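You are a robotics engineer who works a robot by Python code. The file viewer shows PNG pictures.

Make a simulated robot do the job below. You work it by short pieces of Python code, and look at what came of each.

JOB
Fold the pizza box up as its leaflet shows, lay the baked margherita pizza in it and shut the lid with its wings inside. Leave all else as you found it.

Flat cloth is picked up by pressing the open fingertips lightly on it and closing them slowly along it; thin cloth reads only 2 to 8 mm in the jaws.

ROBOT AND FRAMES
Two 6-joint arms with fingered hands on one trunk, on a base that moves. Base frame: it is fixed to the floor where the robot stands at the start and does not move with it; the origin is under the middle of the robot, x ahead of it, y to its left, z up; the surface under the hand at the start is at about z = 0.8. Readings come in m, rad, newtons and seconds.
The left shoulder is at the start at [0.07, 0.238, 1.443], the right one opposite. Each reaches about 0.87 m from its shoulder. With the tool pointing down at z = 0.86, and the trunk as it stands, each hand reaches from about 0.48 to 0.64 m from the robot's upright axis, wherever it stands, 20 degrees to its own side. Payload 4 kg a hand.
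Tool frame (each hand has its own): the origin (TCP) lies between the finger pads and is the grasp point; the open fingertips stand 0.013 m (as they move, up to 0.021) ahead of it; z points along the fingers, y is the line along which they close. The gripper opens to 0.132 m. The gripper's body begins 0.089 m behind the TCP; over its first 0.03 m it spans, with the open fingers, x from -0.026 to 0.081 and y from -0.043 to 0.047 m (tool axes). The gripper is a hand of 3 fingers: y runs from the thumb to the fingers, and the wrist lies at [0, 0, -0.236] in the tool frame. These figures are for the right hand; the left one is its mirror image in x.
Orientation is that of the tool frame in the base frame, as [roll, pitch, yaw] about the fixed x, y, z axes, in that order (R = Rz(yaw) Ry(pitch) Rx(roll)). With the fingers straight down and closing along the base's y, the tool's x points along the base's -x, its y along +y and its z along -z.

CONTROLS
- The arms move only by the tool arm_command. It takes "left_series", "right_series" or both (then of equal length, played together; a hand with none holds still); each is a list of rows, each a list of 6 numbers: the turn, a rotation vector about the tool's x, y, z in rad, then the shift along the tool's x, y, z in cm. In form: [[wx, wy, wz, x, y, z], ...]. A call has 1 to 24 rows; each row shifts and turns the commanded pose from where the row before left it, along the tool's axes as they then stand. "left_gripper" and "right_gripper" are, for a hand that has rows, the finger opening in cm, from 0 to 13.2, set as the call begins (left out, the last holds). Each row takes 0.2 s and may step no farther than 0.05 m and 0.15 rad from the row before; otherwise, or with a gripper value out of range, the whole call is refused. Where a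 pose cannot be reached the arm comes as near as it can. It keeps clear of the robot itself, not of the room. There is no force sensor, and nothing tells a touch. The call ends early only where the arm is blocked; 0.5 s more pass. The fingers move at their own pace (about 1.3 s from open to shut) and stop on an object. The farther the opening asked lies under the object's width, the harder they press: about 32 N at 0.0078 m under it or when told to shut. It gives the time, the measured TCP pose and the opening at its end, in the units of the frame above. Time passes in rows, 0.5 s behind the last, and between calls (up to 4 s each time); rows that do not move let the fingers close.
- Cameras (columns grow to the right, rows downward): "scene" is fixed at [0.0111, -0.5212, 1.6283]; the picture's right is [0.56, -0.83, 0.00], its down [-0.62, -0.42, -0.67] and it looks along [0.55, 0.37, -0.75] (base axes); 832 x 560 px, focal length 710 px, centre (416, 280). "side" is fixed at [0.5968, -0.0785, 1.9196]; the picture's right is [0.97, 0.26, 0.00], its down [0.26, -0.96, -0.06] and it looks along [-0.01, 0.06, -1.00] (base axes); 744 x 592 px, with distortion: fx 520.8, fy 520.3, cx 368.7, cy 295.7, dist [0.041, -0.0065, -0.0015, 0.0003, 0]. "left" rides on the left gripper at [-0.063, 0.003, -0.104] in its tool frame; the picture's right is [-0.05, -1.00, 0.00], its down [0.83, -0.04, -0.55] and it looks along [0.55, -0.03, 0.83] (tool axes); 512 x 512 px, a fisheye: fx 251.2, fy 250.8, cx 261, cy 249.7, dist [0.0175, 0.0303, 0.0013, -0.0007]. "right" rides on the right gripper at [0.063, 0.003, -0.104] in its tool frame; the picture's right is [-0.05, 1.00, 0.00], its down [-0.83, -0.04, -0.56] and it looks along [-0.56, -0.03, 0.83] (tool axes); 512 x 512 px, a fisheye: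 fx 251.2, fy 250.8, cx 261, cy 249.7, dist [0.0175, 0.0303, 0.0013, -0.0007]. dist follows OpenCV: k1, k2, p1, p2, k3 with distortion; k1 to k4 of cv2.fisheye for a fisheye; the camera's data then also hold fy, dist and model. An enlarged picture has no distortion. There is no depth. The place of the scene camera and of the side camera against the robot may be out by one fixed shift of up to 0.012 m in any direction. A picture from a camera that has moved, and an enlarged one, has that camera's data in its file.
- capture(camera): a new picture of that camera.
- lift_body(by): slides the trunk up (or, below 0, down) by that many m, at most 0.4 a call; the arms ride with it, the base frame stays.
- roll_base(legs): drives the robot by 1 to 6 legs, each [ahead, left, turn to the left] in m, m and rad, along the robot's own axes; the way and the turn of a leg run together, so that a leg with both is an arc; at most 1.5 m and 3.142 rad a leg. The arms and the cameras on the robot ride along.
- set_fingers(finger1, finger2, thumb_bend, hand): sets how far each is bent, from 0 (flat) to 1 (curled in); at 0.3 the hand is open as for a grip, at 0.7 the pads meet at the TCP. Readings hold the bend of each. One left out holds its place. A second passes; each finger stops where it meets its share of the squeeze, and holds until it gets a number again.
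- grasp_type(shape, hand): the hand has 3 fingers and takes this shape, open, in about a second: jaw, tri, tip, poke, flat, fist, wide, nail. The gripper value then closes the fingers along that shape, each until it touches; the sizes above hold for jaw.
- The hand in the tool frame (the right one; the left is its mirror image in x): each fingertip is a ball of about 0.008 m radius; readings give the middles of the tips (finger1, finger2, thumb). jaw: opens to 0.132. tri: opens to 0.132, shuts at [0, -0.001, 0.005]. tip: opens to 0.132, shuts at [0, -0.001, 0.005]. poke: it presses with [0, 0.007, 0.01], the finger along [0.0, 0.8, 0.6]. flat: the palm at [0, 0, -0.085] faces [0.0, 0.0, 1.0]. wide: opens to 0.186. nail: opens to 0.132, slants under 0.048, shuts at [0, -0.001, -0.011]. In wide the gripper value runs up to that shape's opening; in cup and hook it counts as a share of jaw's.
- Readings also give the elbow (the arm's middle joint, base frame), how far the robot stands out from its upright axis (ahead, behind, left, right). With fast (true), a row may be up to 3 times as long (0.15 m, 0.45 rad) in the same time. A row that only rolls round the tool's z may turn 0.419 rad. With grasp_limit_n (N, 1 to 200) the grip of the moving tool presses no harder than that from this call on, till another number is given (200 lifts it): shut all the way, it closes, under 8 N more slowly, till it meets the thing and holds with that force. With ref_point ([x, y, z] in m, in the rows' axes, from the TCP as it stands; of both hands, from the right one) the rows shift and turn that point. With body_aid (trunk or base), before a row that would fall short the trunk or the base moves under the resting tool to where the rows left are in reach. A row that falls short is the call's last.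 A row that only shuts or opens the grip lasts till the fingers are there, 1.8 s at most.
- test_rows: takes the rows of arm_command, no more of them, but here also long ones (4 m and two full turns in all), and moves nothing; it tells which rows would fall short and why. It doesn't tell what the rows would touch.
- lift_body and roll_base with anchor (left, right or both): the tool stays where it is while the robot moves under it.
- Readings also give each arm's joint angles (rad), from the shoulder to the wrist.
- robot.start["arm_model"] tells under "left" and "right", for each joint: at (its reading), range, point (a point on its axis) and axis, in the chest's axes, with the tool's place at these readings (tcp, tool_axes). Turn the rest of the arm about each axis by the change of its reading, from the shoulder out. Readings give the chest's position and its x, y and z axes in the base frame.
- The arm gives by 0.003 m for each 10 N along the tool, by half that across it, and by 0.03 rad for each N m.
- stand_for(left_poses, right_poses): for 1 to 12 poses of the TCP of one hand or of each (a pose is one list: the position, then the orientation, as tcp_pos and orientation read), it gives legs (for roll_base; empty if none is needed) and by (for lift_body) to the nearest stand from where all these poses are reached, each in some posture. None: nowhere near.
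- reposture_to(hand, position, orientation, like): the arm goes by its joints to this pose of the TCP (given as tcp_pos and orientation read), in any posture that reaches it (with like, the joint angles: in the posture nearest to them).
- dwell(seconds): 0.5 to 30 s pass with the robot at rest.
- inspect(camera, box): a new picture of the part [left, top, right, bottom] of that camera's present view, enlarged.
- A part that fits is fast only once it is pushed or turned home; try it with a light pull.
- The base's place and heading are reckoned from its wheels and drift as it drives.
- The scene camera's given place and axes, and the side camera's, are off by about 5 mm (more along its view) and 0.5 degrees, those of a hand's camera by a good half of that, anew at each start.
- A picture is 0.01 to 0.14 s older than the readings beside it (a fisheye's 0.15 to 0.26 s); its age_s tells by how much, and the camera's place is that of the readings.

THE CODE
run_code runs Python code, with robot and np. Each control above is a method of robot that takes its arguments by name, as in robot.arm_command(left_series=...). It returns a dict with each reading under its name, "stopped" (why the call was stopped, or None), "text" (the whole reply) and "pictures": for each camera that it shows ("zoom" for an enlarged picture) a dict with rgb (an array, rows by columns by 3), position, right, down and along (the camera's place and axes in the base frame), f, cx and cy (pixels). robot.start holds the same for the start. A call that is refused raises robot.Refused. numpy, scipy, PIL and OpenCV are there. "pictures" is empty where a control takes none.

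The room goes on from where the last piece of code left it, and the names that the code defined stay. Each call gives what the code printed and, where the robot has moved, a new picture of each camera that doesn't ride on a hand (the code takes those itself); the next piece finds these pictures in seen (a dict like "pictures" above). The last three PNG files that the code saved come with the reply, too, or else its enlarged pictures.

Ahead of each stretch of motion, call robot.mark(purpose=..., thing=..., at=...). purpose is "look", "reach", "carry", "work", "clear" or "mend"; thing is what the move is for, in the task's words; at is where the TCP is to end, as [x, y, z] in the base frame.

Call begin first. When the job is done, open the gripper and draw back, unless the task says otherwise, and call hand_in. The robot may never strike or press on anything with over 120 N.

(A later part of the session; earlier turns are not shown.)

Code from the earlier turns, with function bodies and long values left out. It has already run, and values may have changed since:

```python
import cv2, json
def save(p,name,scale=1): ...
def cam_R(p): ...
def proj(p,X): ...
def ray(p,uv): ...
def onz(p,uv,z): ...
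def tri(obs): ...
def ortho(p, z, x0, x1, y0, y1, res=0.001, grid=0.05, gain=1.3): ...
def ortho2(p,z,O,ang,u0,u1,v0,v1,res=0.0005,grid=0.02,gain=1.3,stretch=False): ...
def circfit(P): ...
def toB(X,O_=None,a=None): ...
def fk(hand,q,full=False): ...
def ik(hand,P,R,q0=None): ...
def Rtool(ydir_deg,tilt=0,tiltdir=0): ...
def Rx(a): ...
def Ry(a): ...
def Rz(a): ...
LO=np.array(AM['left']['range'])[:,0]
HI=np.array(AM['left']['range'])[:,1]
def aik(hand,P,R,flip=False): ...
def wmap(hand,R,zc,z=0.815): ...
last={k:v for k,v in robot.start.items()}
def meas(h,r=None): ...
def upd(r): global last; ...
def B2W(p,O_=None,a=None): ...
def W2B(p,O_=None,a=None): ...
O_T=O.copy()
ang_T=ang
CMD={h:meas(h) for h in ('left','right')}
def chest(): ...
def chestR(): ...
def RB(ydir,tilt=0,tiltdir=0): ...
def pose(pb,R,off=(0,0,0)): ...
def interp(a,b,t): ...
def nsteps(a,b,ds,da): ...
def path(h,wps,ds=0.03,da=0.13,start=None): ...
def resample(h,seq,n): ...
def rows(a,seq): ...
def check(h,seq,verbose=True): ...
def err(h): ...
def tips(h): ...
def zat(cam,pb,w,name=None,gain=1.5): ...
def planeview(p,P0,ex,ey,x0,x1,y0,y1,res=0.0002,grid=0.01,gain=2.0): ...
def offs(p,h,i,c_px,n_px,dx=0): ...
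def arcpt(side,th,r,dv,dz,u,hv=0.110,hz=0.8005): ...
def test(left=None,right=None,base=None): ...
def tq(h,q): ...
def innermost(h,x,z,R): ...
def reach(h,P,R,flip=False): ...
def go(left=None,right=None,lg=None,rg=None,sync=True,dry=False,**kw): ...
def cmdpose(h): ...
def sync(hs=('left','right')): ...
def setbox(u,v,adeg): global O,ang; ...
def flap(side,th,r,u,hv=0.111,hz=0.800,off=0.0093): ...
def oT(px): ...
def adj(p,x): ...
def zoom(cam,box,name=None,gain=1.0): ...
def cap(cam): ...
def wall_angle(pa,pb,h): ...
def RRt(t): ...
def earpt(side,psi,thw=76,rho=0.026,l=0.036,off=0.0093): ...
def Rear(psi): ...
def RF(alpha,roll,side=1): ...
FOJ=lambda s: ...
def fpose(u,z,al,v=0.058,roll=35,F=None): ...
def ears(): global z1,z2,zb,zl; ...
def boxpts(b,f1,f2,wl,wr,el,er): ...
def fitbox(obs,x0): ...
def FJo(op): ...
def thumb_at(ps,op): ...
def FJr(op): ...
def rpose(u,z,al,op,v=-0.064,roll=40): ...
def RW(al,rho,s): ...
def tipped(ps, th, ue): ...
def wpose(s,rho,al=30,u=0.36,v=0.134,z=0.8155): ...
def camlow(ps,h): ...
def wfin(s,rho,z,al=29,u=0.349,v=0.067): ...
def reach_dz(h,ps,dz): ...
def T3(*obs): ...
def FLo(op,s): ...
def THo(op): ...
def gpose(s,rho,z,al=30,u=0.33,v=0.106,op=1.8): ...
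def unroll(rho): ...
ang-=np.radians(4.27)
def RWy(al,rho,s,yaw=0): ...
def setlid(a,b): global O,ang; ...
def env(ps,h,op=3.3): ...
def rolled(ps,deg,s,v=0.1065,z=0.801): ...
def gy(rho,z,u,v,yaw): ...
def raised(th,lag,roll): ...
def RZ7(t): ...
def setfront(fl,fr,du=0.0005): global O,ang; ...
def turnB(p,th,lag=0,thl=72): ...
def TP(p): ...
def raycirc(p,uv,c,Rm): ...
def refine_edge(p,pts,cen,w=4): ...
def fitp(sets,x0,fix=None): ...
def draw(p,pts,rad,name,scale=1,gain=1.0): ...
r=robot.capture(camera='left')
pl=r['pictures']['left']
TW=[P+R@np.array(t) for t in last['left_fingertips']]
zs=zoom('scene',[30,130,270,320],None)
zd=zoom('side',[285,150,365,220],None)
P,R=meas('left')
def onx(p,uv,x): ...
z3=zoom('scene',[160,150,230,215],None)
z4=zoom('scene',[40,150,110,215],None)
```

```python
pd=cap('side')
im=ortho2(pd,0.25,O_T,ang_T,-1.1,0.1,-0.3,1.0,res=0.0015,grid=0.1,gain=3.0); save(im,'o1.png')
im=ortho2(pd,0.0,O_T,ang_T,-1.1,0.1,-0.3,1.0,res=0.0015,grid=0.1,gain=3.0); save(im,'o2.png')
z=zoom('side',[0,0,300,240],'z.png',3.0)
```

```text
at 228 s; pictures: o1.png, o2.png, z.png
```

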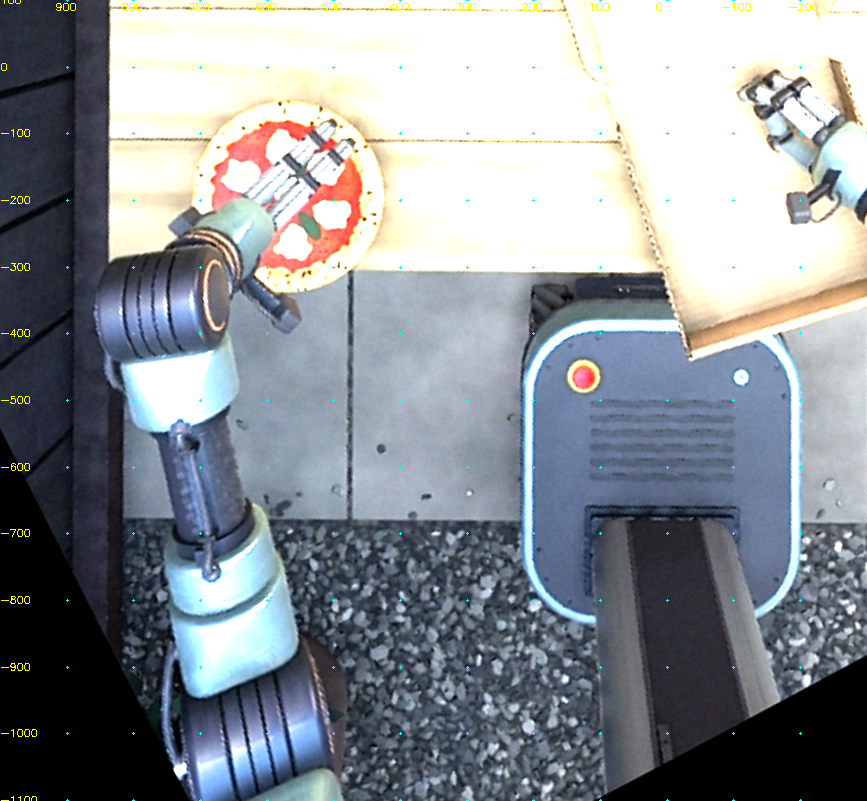

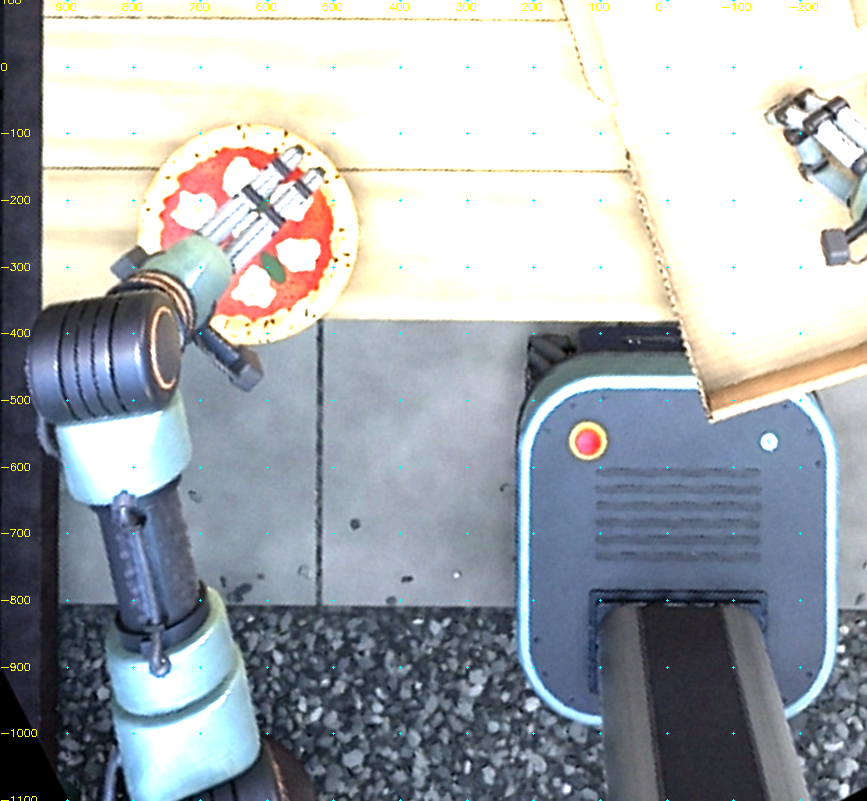

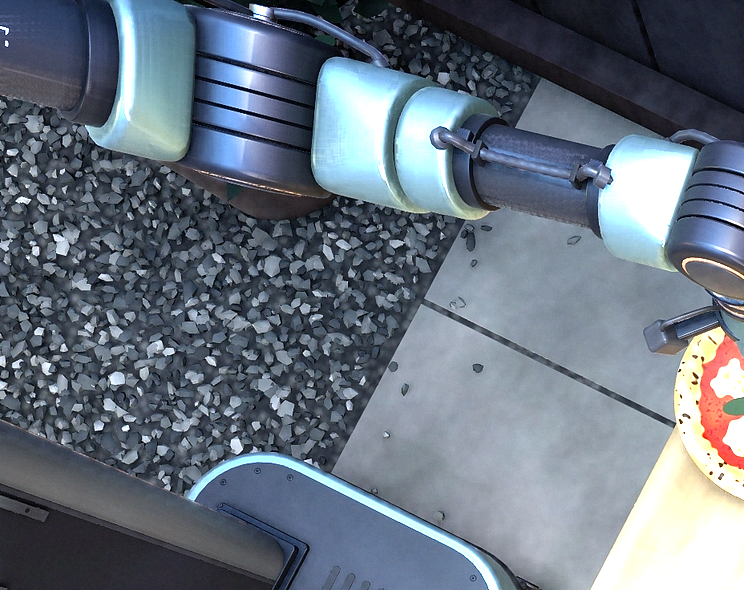

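```python
print(LO,HI)
def RG(hd,s,rho): return Rz(hd)@Rtool(90*s,rho,90*s)
def FM(op): return np.array([0,(op/100+0.017)/2-0.0015,0.005])
ch,Rc=chestR(); hd0=last['robot x, y, heading'][2]
def rob(p): return np.array([ch[0],ch[1],0])+Rc@np.array(p,float)
for D in (0.46,0.50,0.53):
  for rho in (20,28,35):
    for op in (9,11):
      out=[]
      for z in (0.812,0.93):
        for h,s in (('left',1),('right',-1)):
            R=RG(hd0,s,rho); P=rob([D,s*0.100,z])-R@FM(op)
            q,m,w=reach(h,P,R); out.append('%.2f %s'%(m,w))
      print(D,rho,op,out,q.round(2) if q is not None else None)
```

```text
[-1.1519 -0.4014  0.      0.0349 -2.8623 -2.0071 -3.002 ] [2.9671 2.5656 0.     2.5133 2.8623 2.0071 3.002 ]
0.46 20 9 ['-0.09 body', '-0.09 body', '-0.18 body', '-0.18 body'] [ 0.19 -0.36  0.    1.73 -0.   -1.91  1.64]
0.46 20 11 ['-0.11 body', '-0.11 body', '-0.21 body', '-0.21 body'] [ 0.19 -0.39  0.    1.73 -0.04 -1.91  1.63]
0.46 28 9 ['0.00 body', '0.00 body', '-0.06 body', '-0.06 body'] [ 0.19 -0.24  0.    1.75  0.27 -1.91  1.71]
0.46 28 11 ['-0.02 body', '-0.02 body', '-0.09 body', '-0.09 body'] [ 0.19 -0.27  0.    1.75  0.23 -1.92  1.7 ]
0.46 35 9 ['0.08 body', '0.08 body', '0.04 body', '0.04 body'] [ 0.18 -0.14  0.    1.74  0.49 -1.87  1.76]
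0.46 35 11 ['0.05 body', '0.05 body', '0.01 body', '0.01 body'] [ 0.18 -0.17  0.    1.75  0.47 -1.88  1.76]
0.5 20 9 ['-0.05 body', '-0.05 body', '-0.12 body', '-0.12 body'] [ 0.32 -0.3   0.    1.57  0.06 -1.87  1.68]
0.5 20 11 ['-0.07 body', '-0.07 body', '-0.15 body', '-0.15 body'] [ 0.32 -0.33  0.    1.57  0.04 -1.87  1.68]
0.5 28 9 ['0.02 body', '0.02 body', '-0.03 body', '-0.03 body'] [ 0.31 -0.21  0.    1.59  0.31 -1.86  1.73]
0.5 28 11 ['0.00 body', '0.00 body', '-0.05 body', '-0.05 body'] [ 0.32 -0.23  0.    1.59  0.28 -1.87  1.73]
0.5 35 9 ['0.09 body', '0.09 body', '0.06 body', '0.06 body'] [ 0.3  -0.12  0.    1.58  0.51 -1.83  1.75]
0.5 35 11 ['0.07 body', '0.07 body', '0.03 body', '0.03 body'] [ 0.31 -0.15  0.    1.59  0.49 -1.84  1.76]
0.53 20 9 ['-0.01 body', '-0.01 body', '-0.06 body', '-0.06 body'] [ 0.42 -0.27  0.    1.43  0.11 -1.83  1.71]
0.53 20 11 ['-0.02 body', '-0.02 body', '-0.08 body', '-0.08 body'] [ 0.42 -0.29  0.    1.43  0.08 -1.83  1.71]
0.53 28 9 ['0.06 body', '0.06 body', '0.02 body', '0.02 body'] [ 0.41 -0.18  0.    1.45  0.33 -1.81  1.73]
0.53 28 11 ['0.04 body', '0.04 body', '0.00 body', '0.00 body'] [ 0.41 -0.21  0.    1.45  0.31 -1.82  1.73]
0.53 35 9 ['0.12 body', '0.12 body', '0.09 body', '0.09 body'] [ 0.4  -0.11  0.    1.44  0.52 -1.78  1.74]
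0.53 35 11 ['0.10 body', '0.10 body', '0.07 body', '0.07 body'] [ 0.4  -0.13  0.    1.45  0.5  -1.79  1.75]
at 228 s; pictures: none, as the robot has not moved
```

```python
PC=np.array([0.4065,0.2235])
robot.mark(purpose='reach',thing='baked margherita pizza',at=[0.392,0.285,0.86])
r=upd(robot.grasp_type(shape='flat',hand='left'))
print(r['left_fingertips'],r['left_finger_gap'],r['left_bend'])
zs=zoom('scene',[30,100,270,290],None); P,R=meas('left'); draw(zs,[P+R@np.array(t) for t in r['left_fingertips']],0.008,'zs.png',1,1.7)
print(robot.test_rows(left_series=[[0,0,0,0,0,0]])['text'])
```

```text
[[-0.0123, 0.0222, 0.0165], [0.0117, 0.0216, 0.0154], [0.0006, 0.02, 0.0029]] 0.0 [0.57, 0.57, 0.16]
every row is in reach
left fingertips at the last pose, as now bent (base frame): [[0.411, 0.199, 0.914], [0.431, 0.211, 0.914], [0.42, 0.206, 0.928]]
at 229 s; pictures: scene, side, zs.png
```

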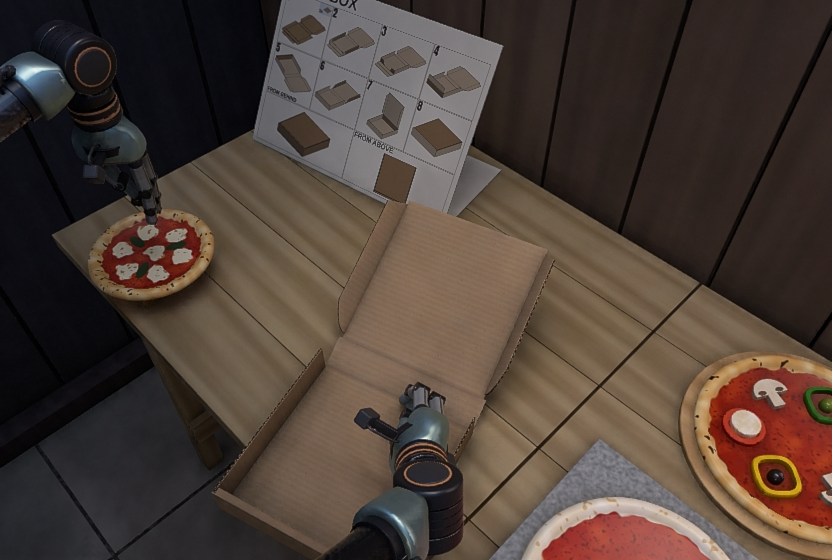

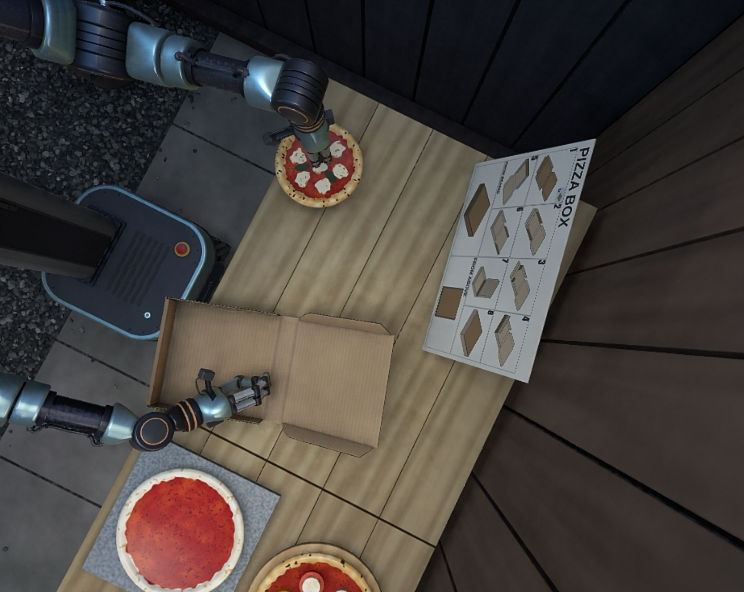

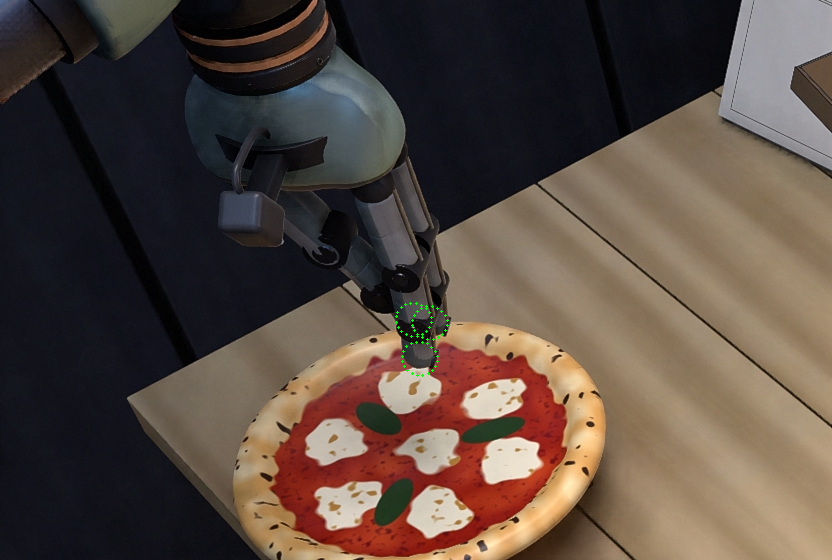

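```python
sync()
for nm,uv,x in (('PIP',(401,279),-0.021),('DIP',(416,324),-0.020),('tip',(420,356),-0.012),('thMCP',(326,252),-0.01),('thIP',(377,298),-0.009)):
    print(nm,onx(zs,uv,x).round(4))
FF=np.array([0,0.022,0.016]); RHO=24; D=0.54
BC=B2W([0.1185,0,0])[:2]
mid=(PC+BC)/2; dv=PC-BC; n=np.array([dv[1],-dv[0]])/np.linalg.norm(dv)
PV=mid-n*np.sqrt(D**2-(np.linalg.norm(dv)/2)**2); hdP=np.arctan2(*(PC-PV)[::-1]); hdB=np.arctan2(*(BC-PV)[::-1])
print('pivot',PV,W2B([*PV,0],O_T,ang_T),np.degrees([hdP,hdB,ang-np.pi/4]))
def grip(c,hd,s,r,z,rho=None,t=0):
    R=RG(hd,s,RHO if rho is None else rho); return (np.array([c[0],c[1],z])+Rz(hd)@np.array([t,s*r,0])-R@FF,R)
ch,Rc=chestR(); hd0=last['robot x, y, heading'][2]; c0=rob([D,0,0])[:2]
for z in (0.811,0.834,0.93):
  for rr in (0.094,0.112):
    print(z,rr,[(round(reach(h,*grip(c0,hd0,s,rr,z))[1],2),reach(h,*grip(c0,hd0,s,rr,z))[2]) for h,s in (('left',1),('right',-1))])
sl=path('left',[grip(PC,hdP,1,0.118,0.895)],da=0.145)
Pr,Rr=CMD['right']
sr=path('right',[(Pr+Rz(ang)@np.array([-0.025,0,0.035]),Rr),grip(c0,hd0,-1,0.118,0.895)],da=0.10)
go(left=sl,right=sr,dry=True)
for a in sr: print(W2B(a[0]).round(3),a[1][:,2].round(2),camlow(a,'right').round(3),round(reach('right',*a)[1],2))
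for a in sl[::3]: print(W2B(a[0],O_T,ang_T).round(3),reach('left',*a)[0].round(2))
```

```text
left cmd [0.2635 0.4373 0.9299] err [ 0.8  1.6 -1.7] [-0.01 -0.14 -0.01]
right cmd [ 0.2182 -0.0348  0.8133] err [0.9 3.3 4.4] [-0.01 -0.3   0.05]
PIP [-0.021   0.0324 -0.0427]
DIP [-0.02    0.0308 -0.0136]
tip [-0.012   0.0227  0.015 ]
thMCP [-0.01   -0.0031 -0.0494]
thIP [-0.009   0.0115 -0.02  ]
pivot [-0.1194  0.1008] [-0.5551  0.204   0.    ] [ 13.1313 -37.3426 -39.0518]
0.811 0.094 [(np.float64(0.09), 'body'), (np.float64(0.09), 'body')]
0.811 0.112 [(np.float64(0.13), 'body'), (np.float64(0.13), 'body')]
0.834 0.094 [(np.float64(0.08), 'body'), (np.float64(0.08), 'body')]
0.834 0.112 [(np.float64(0.12), 'body'), (np.float64(0.12), 'body')]
0.93 0.094 [(np.float64(0.06), 'body'), (np.float64(0.06), 'body')]
0.93 0.112 [(np.float64(0.11), 'body'), (np.float64(0.11), 'body')]
left rows 23 min margin 0.25 j6 at 4 q_end [ 0.41  0.76  0.    0.93  1.1  -1.5   1.54]
right rows 23 min margin 0.01 body at 13 q_end [ 0.42 -0.09  0.    1.34  0.34 -1.73  1.67]
right hand would fall short: row 12, 13, 14, 15, 16, 17, 18, 19 (row 12: the arm would meet the robot's body; short by 0.006 m and 0.105 rad; another posture of the arm reaches the last pose; with body_aid the robot looks for a place from which the rows are in reach)
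left fingertips at the last pose, as now bent (base frame): [[0.391, 0.341, 0.895], [0.367, 0.337, 0.894], [0.378, 0.343, 0.908]]
right fingertips at the last pose, as now bent (base frame): [[0.309, -0.294, 0.915], [0.286, -0.288, 0.915], [0.297, -0.294, 0.917]]
[ 0.206 -0.035  0.831] [ 0.64  0.52 -0.57] [0.121 0.003 0.907] 0.13
[ 0.193 -0.035  0.848] [ 0.64  0.52 -0.57] [0.109 0.003 0.924] 0.11
[ 0.189 -0.036  0.852] [ 0.64  0.49 -0.59] [0.112 0.004 0.934] 0.1
[ 0.184 -0.037  0.855] [ 0.63  0.46 -0.62] [0.115 0.005 0.943] 0.09
[ 0.18  -0.039  0.858] [ 0.62  0.44 -0.65] [0.119 0.005 0.952] 0.07
[ 0.175 -0.04   0.862] [ 0.61  0.42 -0.68] [0.124 0.004 0.96 ] 0.06
[ 0.171 -0.041  0.865] [ 0.59  0.39 -0.7 ] [0.128 0.002 0.968] 0.05
[ 0.166 -0.043  0.868] [ 0.57  0.38 -0.73] [ 0.133 -0.     0.975] 0.04
[ 0.162 -0.044  0.872] [ 0.55  0.36 -0.76] [ 0.138 -0.004  0.982] 0.04
[ 0.157 -0.045  0.875] [ 0.52  0.34 -0.78] [ 0.143 -0.007  0.988] 0.03
[ 0.153 -0.047  0.878] [ 0.49  0.33 -0.8 ] [ 0.148 -0.012  0.993] 0.02
[ 0.148 -0.048  0.882] [ 0.46  0.32 -0.83] [ 0.153 -0.017  0.997] 0.02
[ 0.144 -0.049  0.885] [ 0.43  0.32 -0.85] [ 0.158 -0.023  1.001] 0.02
[ 0.14  -0.05   0.888] [ 0.4   0.31 -0.86] [ 0.176 -0.059  1.002] 0.01
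[ 0.135 -0.052  0.892] [ 0.36  0.31 -0.88] [ 0.178 -0.067  1.003] 0.02
[ 0.131 -0.053  0.895] [ 0.33  0.31 -0.89] [ 0.179 -0.076  1.003] 0.02
[ 0.126 -0.054  0.898] [ 0.29  0.32 -0.9 ] [ 0.179 -0.084  1.002] 0.03
[ 0.122 -0.056  0.902] [ 0.25  0.32 -0.91] [ 0.179 -0.093  1.001] 0.03
[ 0.117 -0.057  0.905] [ 0.22  0.33 -0.92] [ 0.177 -0.101  0.999] 0.05
[ 0.113 -0.058  0.909] [ 0.18  0.35 -0.92] [ 0.175 -0.11   0.997] 0.07
[ 0.108 -0.06   0.912] [ 0.15  0.36 -0.92] [ 0.172 -0.119  0.995] 0.08
[ 0.104 -0.061  0.915] [ 0.11  0.38 -0.92] [ 0.168 -0.127  0.992] 0.1
[ 0.099 -0.062  0.919] [ 0.08  0.4  -0.91] [ 0.164 -0.135  0.989] 0.12
[-0.063  0.432  0.929] [ 0.54  0.42  0.    1.15  0.37 -1.74 -0.82]
[-0.07   0.446  0.928] [ 0.59  0.46  0.    1.03  0.45 -1.75 -0.46]
[-0.077  0.461  0.926] [ 0.63  0.5   0.    0.92  0.54 -1.74 -0.11]
[-0.084  0.475  0.924] [ 0.64  0.55  0.    0.83  0.65 -1.72  0.24]
[-0.091  0.489  0.923] [ 0.62  0.61  0.    0.8   0.78 -1.68  0.6 ]
[-0.098  0.503  0.921] [ 0.55  0.67  0.    0.83  0.92 -1.62  0.99]
[-0.104  0.518  0.919] [ 0.45  0.74  0.    0.9   1.06 -1.53  1.4 ]
at 232 s; pictures: scene, side
```

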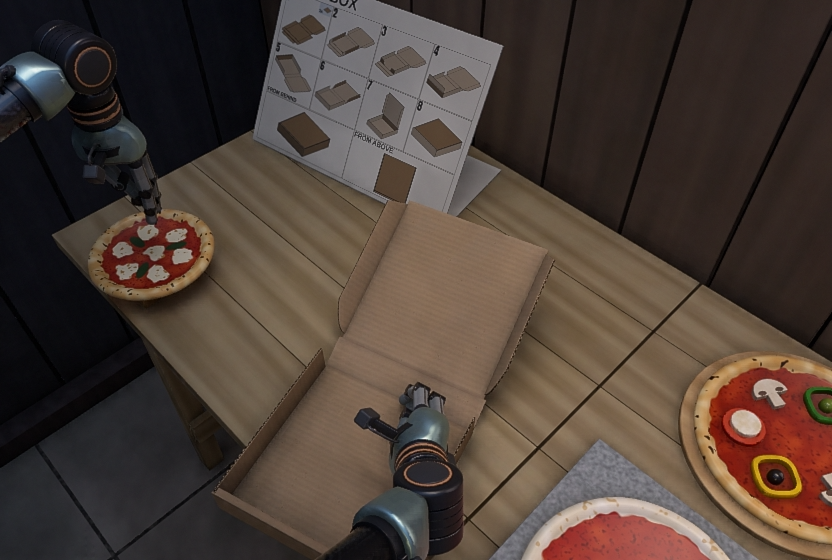

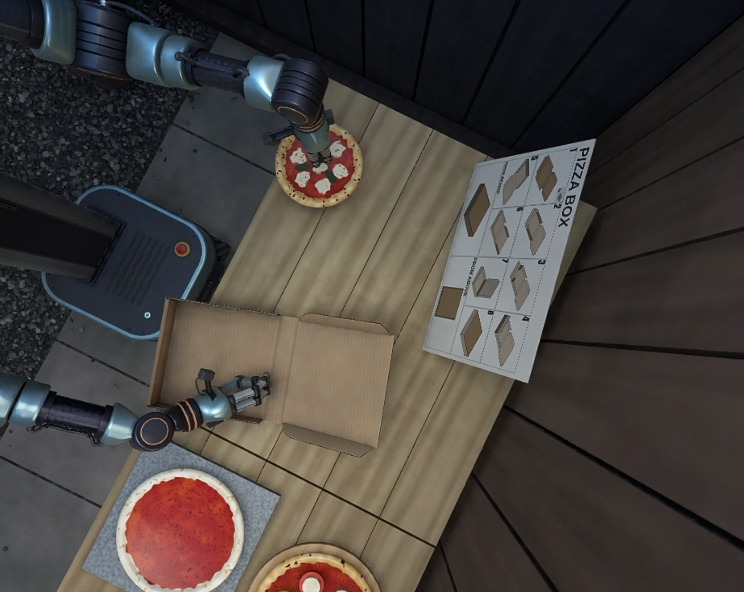

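```python
p1=(Pr+Rz(ang)@np.array([-0.025,-0.004,0.04]),Rr); p2=grip(c0,hd0,-1,0.125,0.895)
sr=path('right',[p1],ds=0.025)
N=len(sl)-len(sr) if len(sl)>22 else 19
N=19
for i in range(N):
    t=(i+1)/N; a=interp(p1,p2,t); sr.append((a[0]+Rc@np.array([0.0,-0.032,0.008])*np.sin(np.pi*t),a[1]))
sl=path('left',[grip(PC,hdP,1,0.125,0.895)],da=0.14)
print(len(sl),len(sr))
print([round(reach('right',*a)[1],2) for a in sr])
robot.mark(purpose='reach',thing='baked margherita pizza',at=list(map(float,sl[-1][0])))
r=go(left=sl,right=sr)
r=upd(robot.grasp_type(shape='flat',hand='right'))
sync()
print(r['left_fingertips'],r['right_fingertips'])
```

```text
20 21
[np.float64(0.14), np.float64(0.11), np.float64(0.11), np.float64(0.11), np.float64(0.11), np.float64(0.11), np.float64(0.11), np.float64(0.11), np.float64(0.11), np.float64(0.11), np.float64(0.11), np.float64(0.11), np.float64(0.1), np.float64(0.1), np.float64(0.1), np.float64(0.1), np.float64(0.11), np.float64(0.11), np.float64(0.12), np.float64(0.13), np.float64(0.14)]
left rows 21 min margin 0.25 j6 at 3 q_end [ 0.41  0.77  0.    0.91  1.11 -1.5   1.52]
right rows 21 min margin 0.10 body at 15 q_end [ 0.42 -0.07  0.    1.34  0.36 -1.74  1.66]
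left at [0.2479 0.5498 0.9199] err mm [0.7 1.4 1.3] deg [-0.1  0.  -0.1] gap 0.0
right at [ 0.0959 -0.068   0.9188] err mm [-1.3  0.9  0.2] deg [-0.   0.1 -0.1] gap 0.0
left cmd [0.2472 0.5493 0.918 ] err [0.8 0.3 1.6] [-0.08  0.12 -0.04]
right cmd [ 0.0972 -0.0685  0.919 ] err [-1.2  0.4 -0.3] [-0.14  0.13 -0.12]
[[-0.0123, 0.0222, 0.0165], [0.0126, 0.0225, 0.0153], [0.0002, 0.0207, 0.002]] [[0.0118, 0.0185, 0.0151], [-0.0129, 0.0172, 0.0162], [0.0003, 0.0182, 0.0046]]
at 239 s; pictures: scene, side
```

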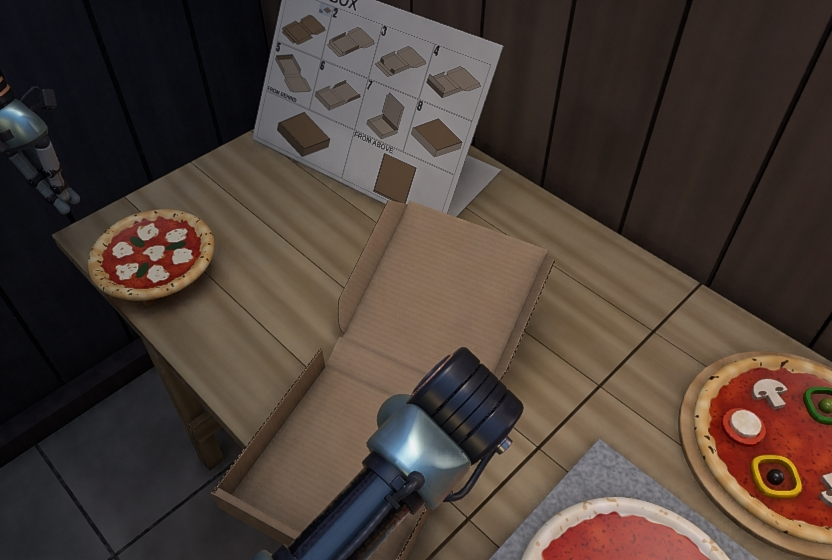

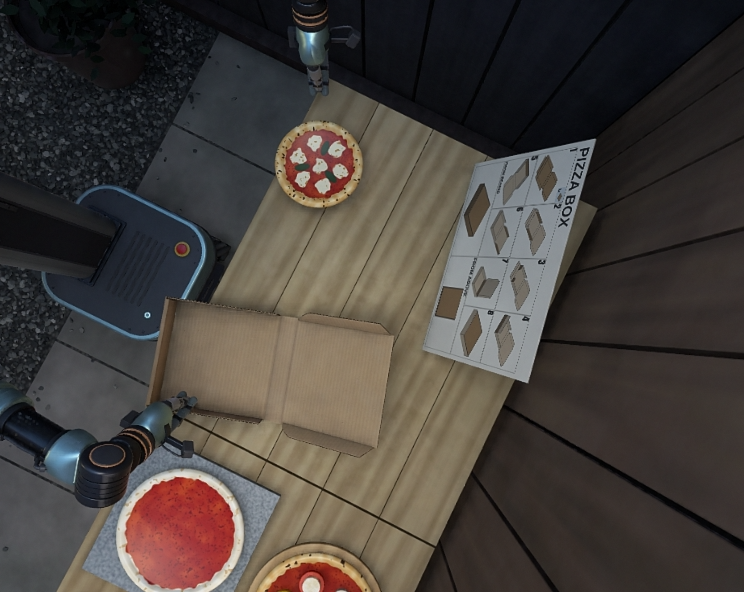

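```python
def leg(to,hd):
    x,y,h=last['robot x, y, heading']; d=(Rz(-h)@np.array([to[0]-x,to[1]-y,0]))[:2]; th=hd-h
    if abs(th)<1e-4: return [float(d[0]),float(d[1]),0.]
    V=np.array([[np.sin(th),-(1-np.cos(th))],[1-np.cos(th),np.sin(th)]])/th
    a=np.linalg.solve(V,d); return [float(a[0]),float(a[1]),float(th)]
def relcmd(h):
    x,y,hh=last['robot x, y, heading']; o=np.array([x,y,0]); return (Rz(-hh)@(CMD[h][0]-o)).round(4),(Rz(-hh)@(meas(h)[0]-o)).round(4)
print(relcmd('right'))
L=leg(PV,hdP); print(L)
robot.mark(purpose='reach',thing='baked margherita pizza',at=list(map(float,grip(PC,hdP,-1,0.125,0.895)[0])))
r=upd(robot.roll_base(legs=[L],anchor='left'))
print(r['robot x, y, heading'],PV,hdP,r['chest position'])
sync(); print(relcmd('right'),relcmd('left'))
print(r['left_fingertips'],r['right_fingertips'])
pl=cap('left'); pr=cap('right')
save(np.clip(np.hstack([pl['rgb'],pr['rgb']])*1.7,0,255).astype(np.uint8),'lr.png',1.4)
```

```text
(array([ 0.5406, -0.112 ,  0.919 ]), array([ 0.5393, -0.1119,  0.9187]))
[0.09726719068140781, 0.1830666154842024, 0.42418499269430265]
[-0.1254, 0.0934, 0.22] [-0.1194  0.1008] 0.22918499269430265 [-0.1194, 0.0933, 1.3817]
left cmd [0.2458 0.5412 0.9185] err [-1.4 -0.5  0.7] [ 0.06  0.2  -0.09]
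right cmd [0.2728 0.3173 0.9182] err [ 1.2 -1.1 -0.7] [-0.03 -0.01 -0.09]
(array([ 0.545 , -0.1102,  0.9182]), array([ 0.5461, -0.1114,  0.9175])) (array([0.5441, 0.1154, 0.9185]), array([0.5427, 0.115 , 0.9192]))
[[-0.0123, 0.0222, 0.0165], [0.0126, 0.0225, 0.0153], [0.0002, 0.0207, 0.002]] [[0.0127, 0.0172, 0.0156], [-0.0129, 0.0172, 0.0162], [0.0004, 0.017, 0.0041]]
at 244 s; pictures: scene, side, lr.png
```

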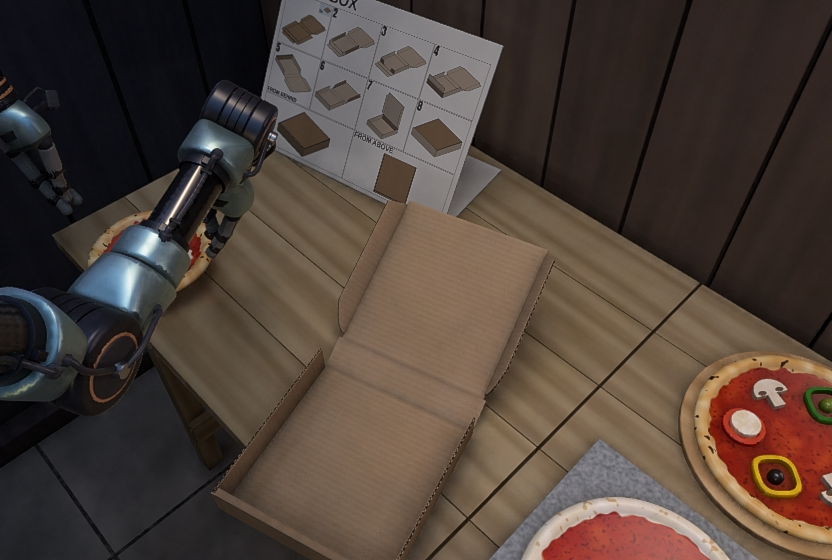

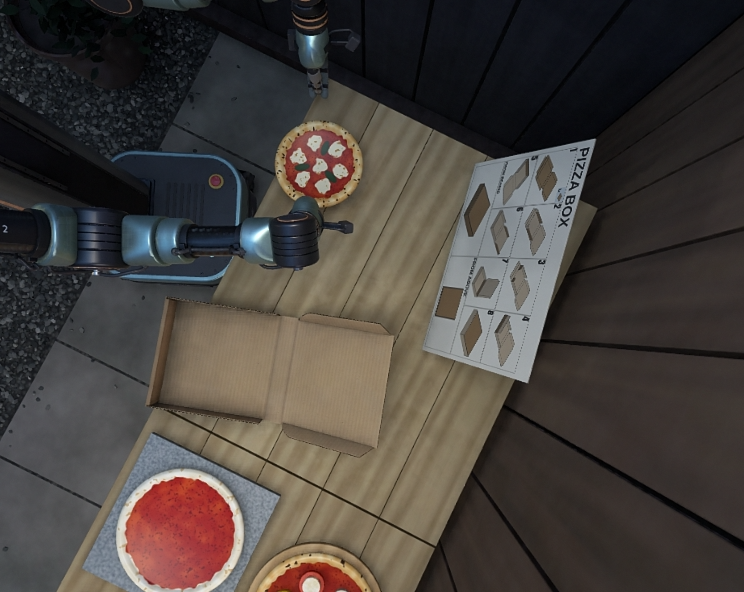

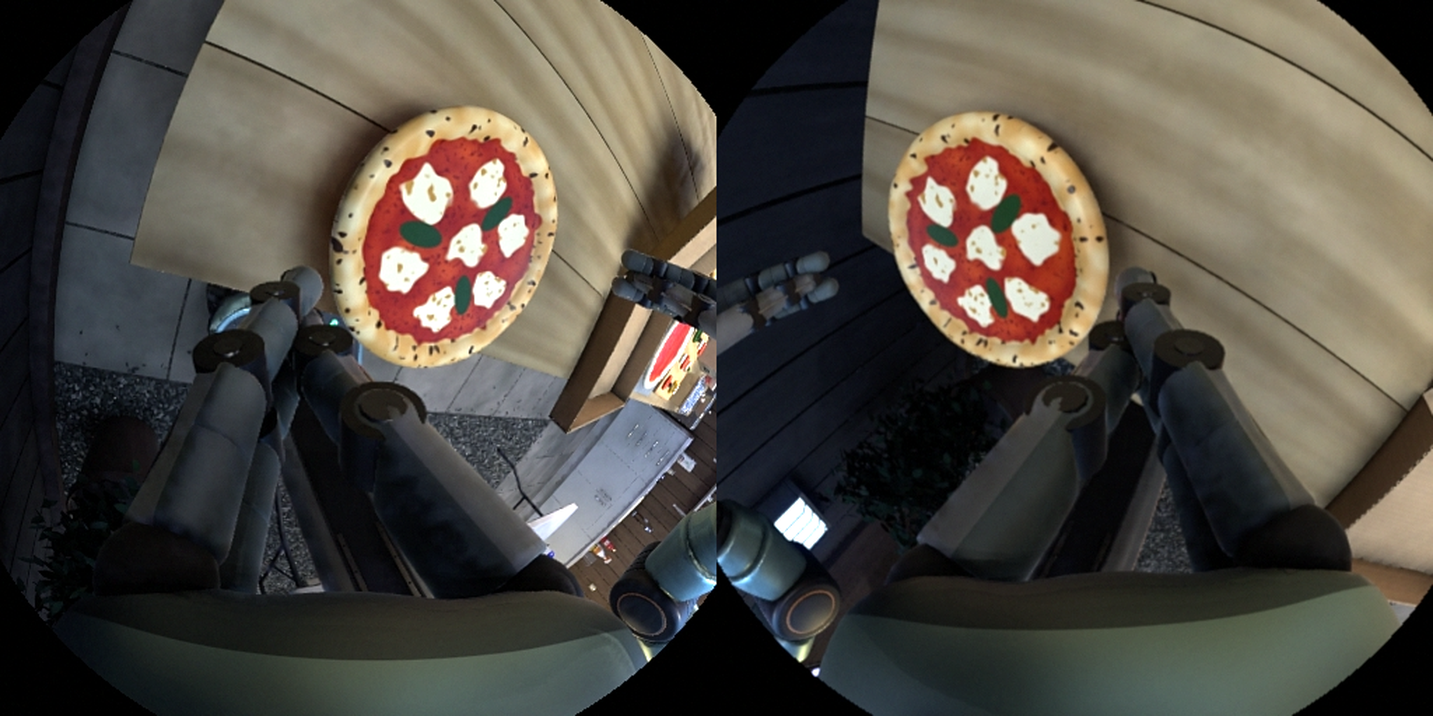

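```python
def campose(p,h):
    return p['position']
pl=cap('left'); pr=cap('right')
def autoedge(p,c,Rr,rm=0.008,n=48,w=6):
    # predicted outline of the ring, then the strongest edge next to it
    th=np.linspace(0,2*np.pi,n,endpoint=False); out=[]; cen=proj(p,c)
    for t in th:
        e=np.array([np.cos(t),np.sin(t),0]); X=c+(Rr-rm)*e; d=X-p['position']; d/=np.linalg.norm(d)
        tg=np.array([-e[1],e[0],0]); nn=np.cross(tg,d); nn/=np.linalg.norm(nn); nn*=np.sign(nn@e)
        out.append(proj(p,X+rm*nn))
    return np.array(out),cen
def show(p,name,tipsW=(),c=None,scale=2,gain=1.7,crop=None,rad=0.008):
    im=np.clip(p['rgb']*float(gain),0,255).astype(np.uint8); im=cv2.resize(im,None,fx=scale,fy=scale,interpolation=cv2.INTER_CUBIC)
    for X in tipsW:
        d=X-p['position']; d/=np.linalg.norm(d); a=np.cross(d,[0.3,0.2,1]); a/=np.linalg.norm(a); b=np.cross(d,a)
        for t in np.linspace(0,2*np.pi,16,endpoint=False):
            q=proj(p,X+rad*(a*np.cos(t)+b*np.sin(t)))*scale; cv2.circle(im,(int(q[0]),int(q[1])),1,(0,255,0),-1)
    if c is not None:
        for q in autoedge(p,c,0.0922)[0]*scale: cv2.circle(im,(int(q[0]),int(q[1])),1,(0,255,255),-1)
    if crop: im=im[int(crop[1]*scale):int(crop[3]*scale),int(crop[0]*scale):int(crop[2]*scale)]
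    if name: save(im,name)
    return im
def tipsW(h):
    P,R=meas(h); return [P+R@np.array(t) for t in last[h+'_fingertips']]
TWs=tipsW('left')[:2]+tipsW('right')[:2]
c=np.array([*PC,0.838])
a=show(pl,None,TWs,c,2.2,crop=(170,50,512,300)); b=show(pr,None,TWs,c,2.2,crop=(0,50,342,300)); save(np.hstack([a,b]),'lr.png')
zd=zoom('side',[255,50,415,250],None); show(zd,'zd.png',TWs,c,1.2)
zs=zoom('scene',[20,140,260,310],None); show(zs,'zs.png',TWs,c,1.2)
P,R=meas('left'); print(pl['position'],P+R@np.array([-0.063,0.003,-0.104])); P,R=meas('right'); print(pr['position'],P+R@np.array([0.063,0.003,-0.104]))
```

```text
[0.4317 0.3799 1.0124] [0.4311 0.3817 1.0128]
[0.5028 0.0745 1.0123] [0.5032 0.0737 1.0112]
at 244 s; pictures: lr.png, zd.png, zs.png
```

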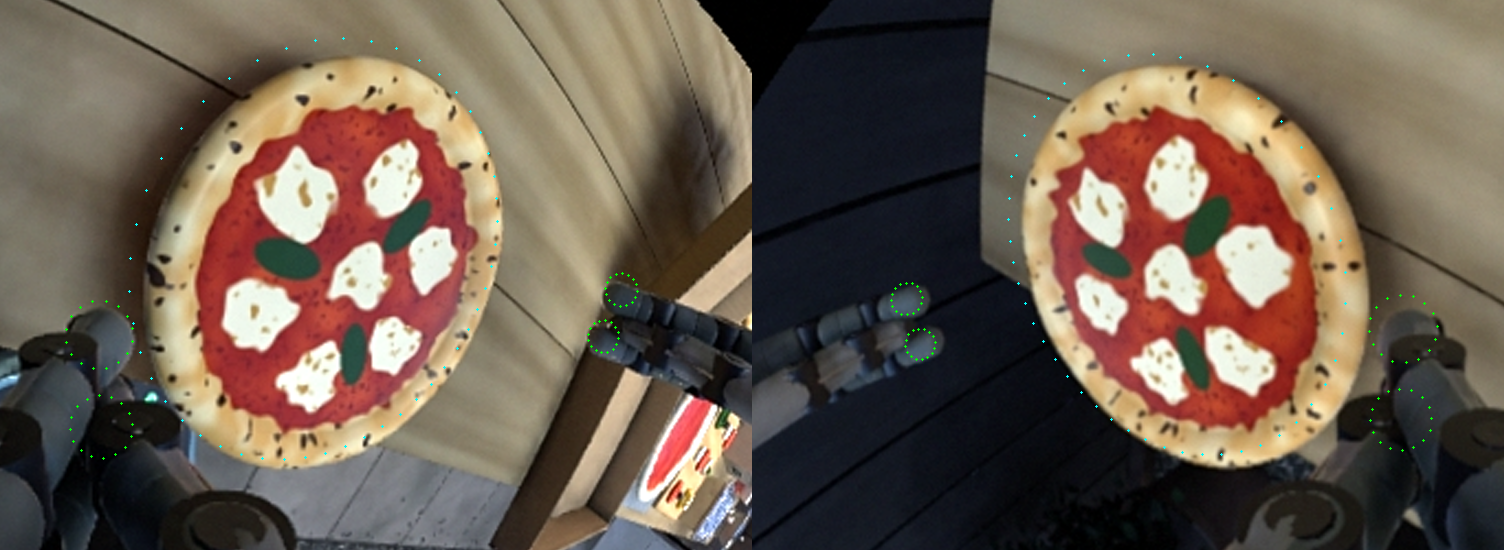

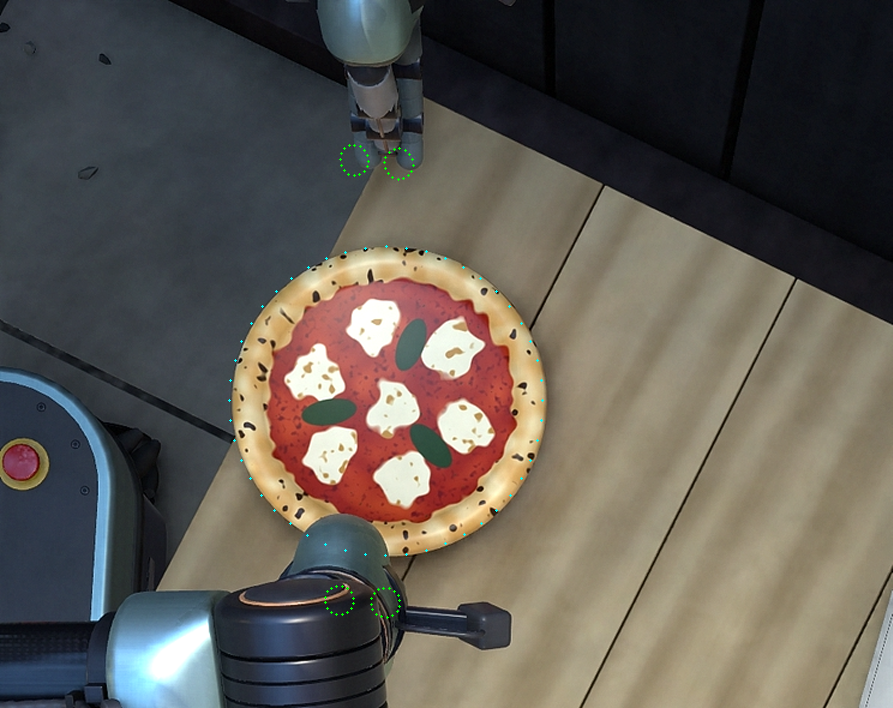

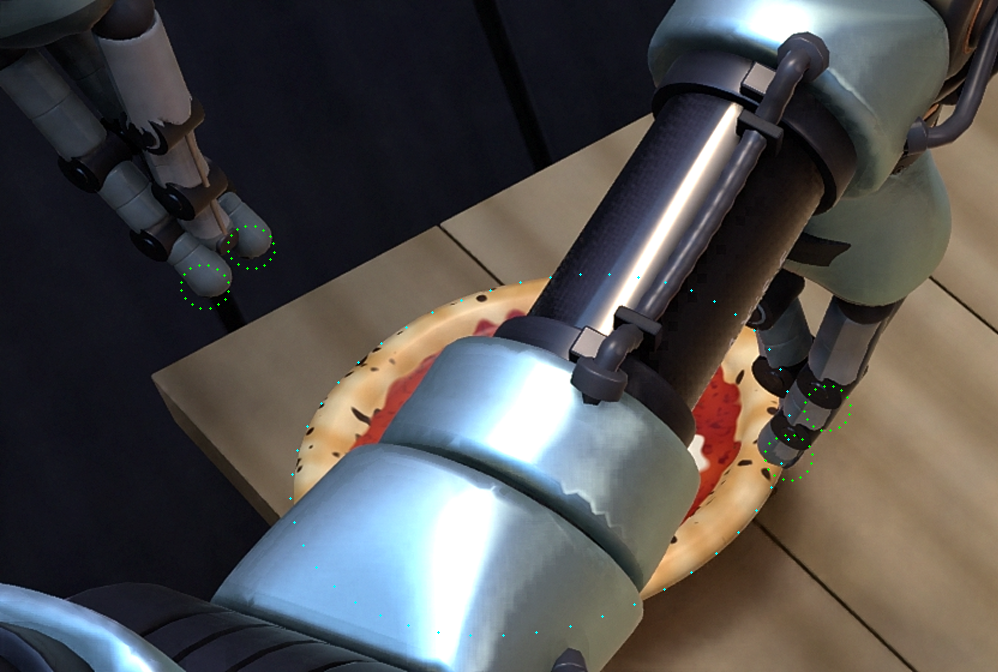

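```python
def rimfit(pics,c,Rr=0.0922,fixz=None,it=3,skip=None,ws=(5,3,2)):
    x=np.array([*c,Rr,0.008])
    for k in range(it):
        S=[]
        for p in pics:
            E,cen=autoedge(p,x[:3],x[3],n=28); H,W=p['rgb'].shape[:2]
            E=[e for e in E if 8<e[0]<W-8 and 8<e[1]<H-8]
            S.append((p,refine_edge(p,E,cen,ws[k]*(1 if W==512 and p.get('model')=='fisheye' else 2))))
        fix={3:Rr,4:0.008}
        if fixz: fix[2]=fixz
        x,sd=fitp(S,x,fix)
    return x,sd
c=np.array([0.404,0.218,0.838])
print('both',rimfit([pl,pr],c))
print('both z fixed',rimfit([pl,pr],c,fixz=0.838))
print('left',rimfit([pl],c)); print('right',rimfit([pr],c))
print('left z',rimfit([pl],c,fixz=0.838)); print('right z',rimfit([pr],c,fixz=0.838))
print(tipsW('left'),tipsW('right'))
```

```text
both (array([0.4019, 0.2141, 0.8363, 0.0922, 0.008 ]), np.float64(0.0007466950701351481))
both z fixed (array([0.4023, 0.2141, 0.838 , 0.0922, 0.008 ]), np.float64(0.0009744497394286887))
left (array([0.4015, 0.216 , 0.8377, 0.0922, 0.008 ]), np.float64(0.0007371473026134937))
right (array([0.402 , 0.2145, 0.8358, 0.0922, 0.008 ]), np.float64(0.00046651536611967736))
left z (array([0.4015, 0.2163, 0.838 , 0.0922, 0.008 ]), np.float64(0.0007381692765388664))
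right z (array([0.403 , 0.2134, 0.838 , 0.0922, 0.008 ]), np.float64(0.0005552073011231279))
[array([0.388 , 0.3401, 0.8951]), array([0.3635, 0.3353, 0.8962]), array([0.3749, 0.3417, 0.909 ])] [array([0.4462, 0.0975, 0.8962]), array([0.4212, 0.0922, 0.8957]), array([0.4352, 0.0905, 0.9068])]
at 244 s; pictures: none, as the robot has not moved
```

```python
PC=np.array([0.4018,0.2148]); hdG=0.222
FFs={1:np.array([0,0.0224,0.016]),-1:np.array([0,0.0180,0.016])}
def grip(c,hd,s,r,z,rho=None,t=0):
    R=RG(hd,s,RHO if rho is None else rho); return (np.array([c[0],c[1],z])+Rz(hd)@np.array([t,s*r,0])-R@FFs[s],R)
def gseq(h,s):
    return path(h,[grip(PC,hdG,s,0.114,0.848)+(0.02,),grip(PC,hdG,s,0.108,0.8335)+(0.01,),grip(PC,hdG,s,0.0955,0.8335)+(0.0035,)])
sl=gseq('left',1); sr=gseq('right',-1)
robot.mark(purpose='reach',thing='baked margherita pizza',at=list(map(float,sl[-1][0])))
r=go(left=sl,right=sr)
def rep(c=None,hd=None):
    c=PC if c is None else c; hd=hdG if hd is None else hd
    for h in ('left','right'):
        print(h,'tips tool',last[h+'_fingertips'],'rel',[(Rz(-hd)@(t-np.array([*c,0]))).round(4).tolist() for t in tipsW(h)[:2]],'err',(Rz(-hd)@(meas(h)[0]-CMD[h][0])*1000).round(1))
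rep()
pl=cap('left'); pr=cap('right'); c=np.array([*PC,0.8365]); TWs=tipsW('left')[:2]+tipsW('right')[:2]
a=show(pl,None,TWs,c,2.0,crop=(130,60,512,400)); b=show(pr,None,TWs,c,2.0,crop=(0,60,382,400)); save(np.hstack([a,b]),'lr.png')
zs=zoom('scene',[50,170,250,320],'zs.png',1.6)
```

```text
left rows 9 min margin 0.09 body at 8 q_end [ 0.4  -0.12  0.    1.17  0.31 -1.55  1.62]
right rows 9 min margin 0.08 body at 8 q_end [ 0.41 -0.13  0.    1.15  0.3  -1.54  1.61]
left at [0.245  0.511  0.8578] err mm [-1.   0.4  0.6] deg [0.2 0.2 0.2] gap 0.0
right at [0.2659 0.3415 0.8554] err mm [ 0.1 -3.2 -0. ] deg [-0.3  0.  -0.1] gap 0.0
left tips tool [[-0.012, 0.0243, 0.0172], [0.0126, 0.0225, 0.0153], [-0.0005, 0.0222, 0.0029]] rel [[0.0109, 0.0974, 0.8322], [-0.0137, 0.0964, 0.8348]] err [-1.   0.5  0.6]
right tips tool [[0.0127, 0.0172, 0.0156], [-0.0129, 0.0172, 0.0162], [0.0004, 0.017, 0.0041]] rel [[0.0124, -0.0982, 0.8342], [-0.0132, -0.098, 0.8337]] err [-0.2 -3.2 -0. ]
at 246 s; pictures: scene, side, lr.png, zs.png
```

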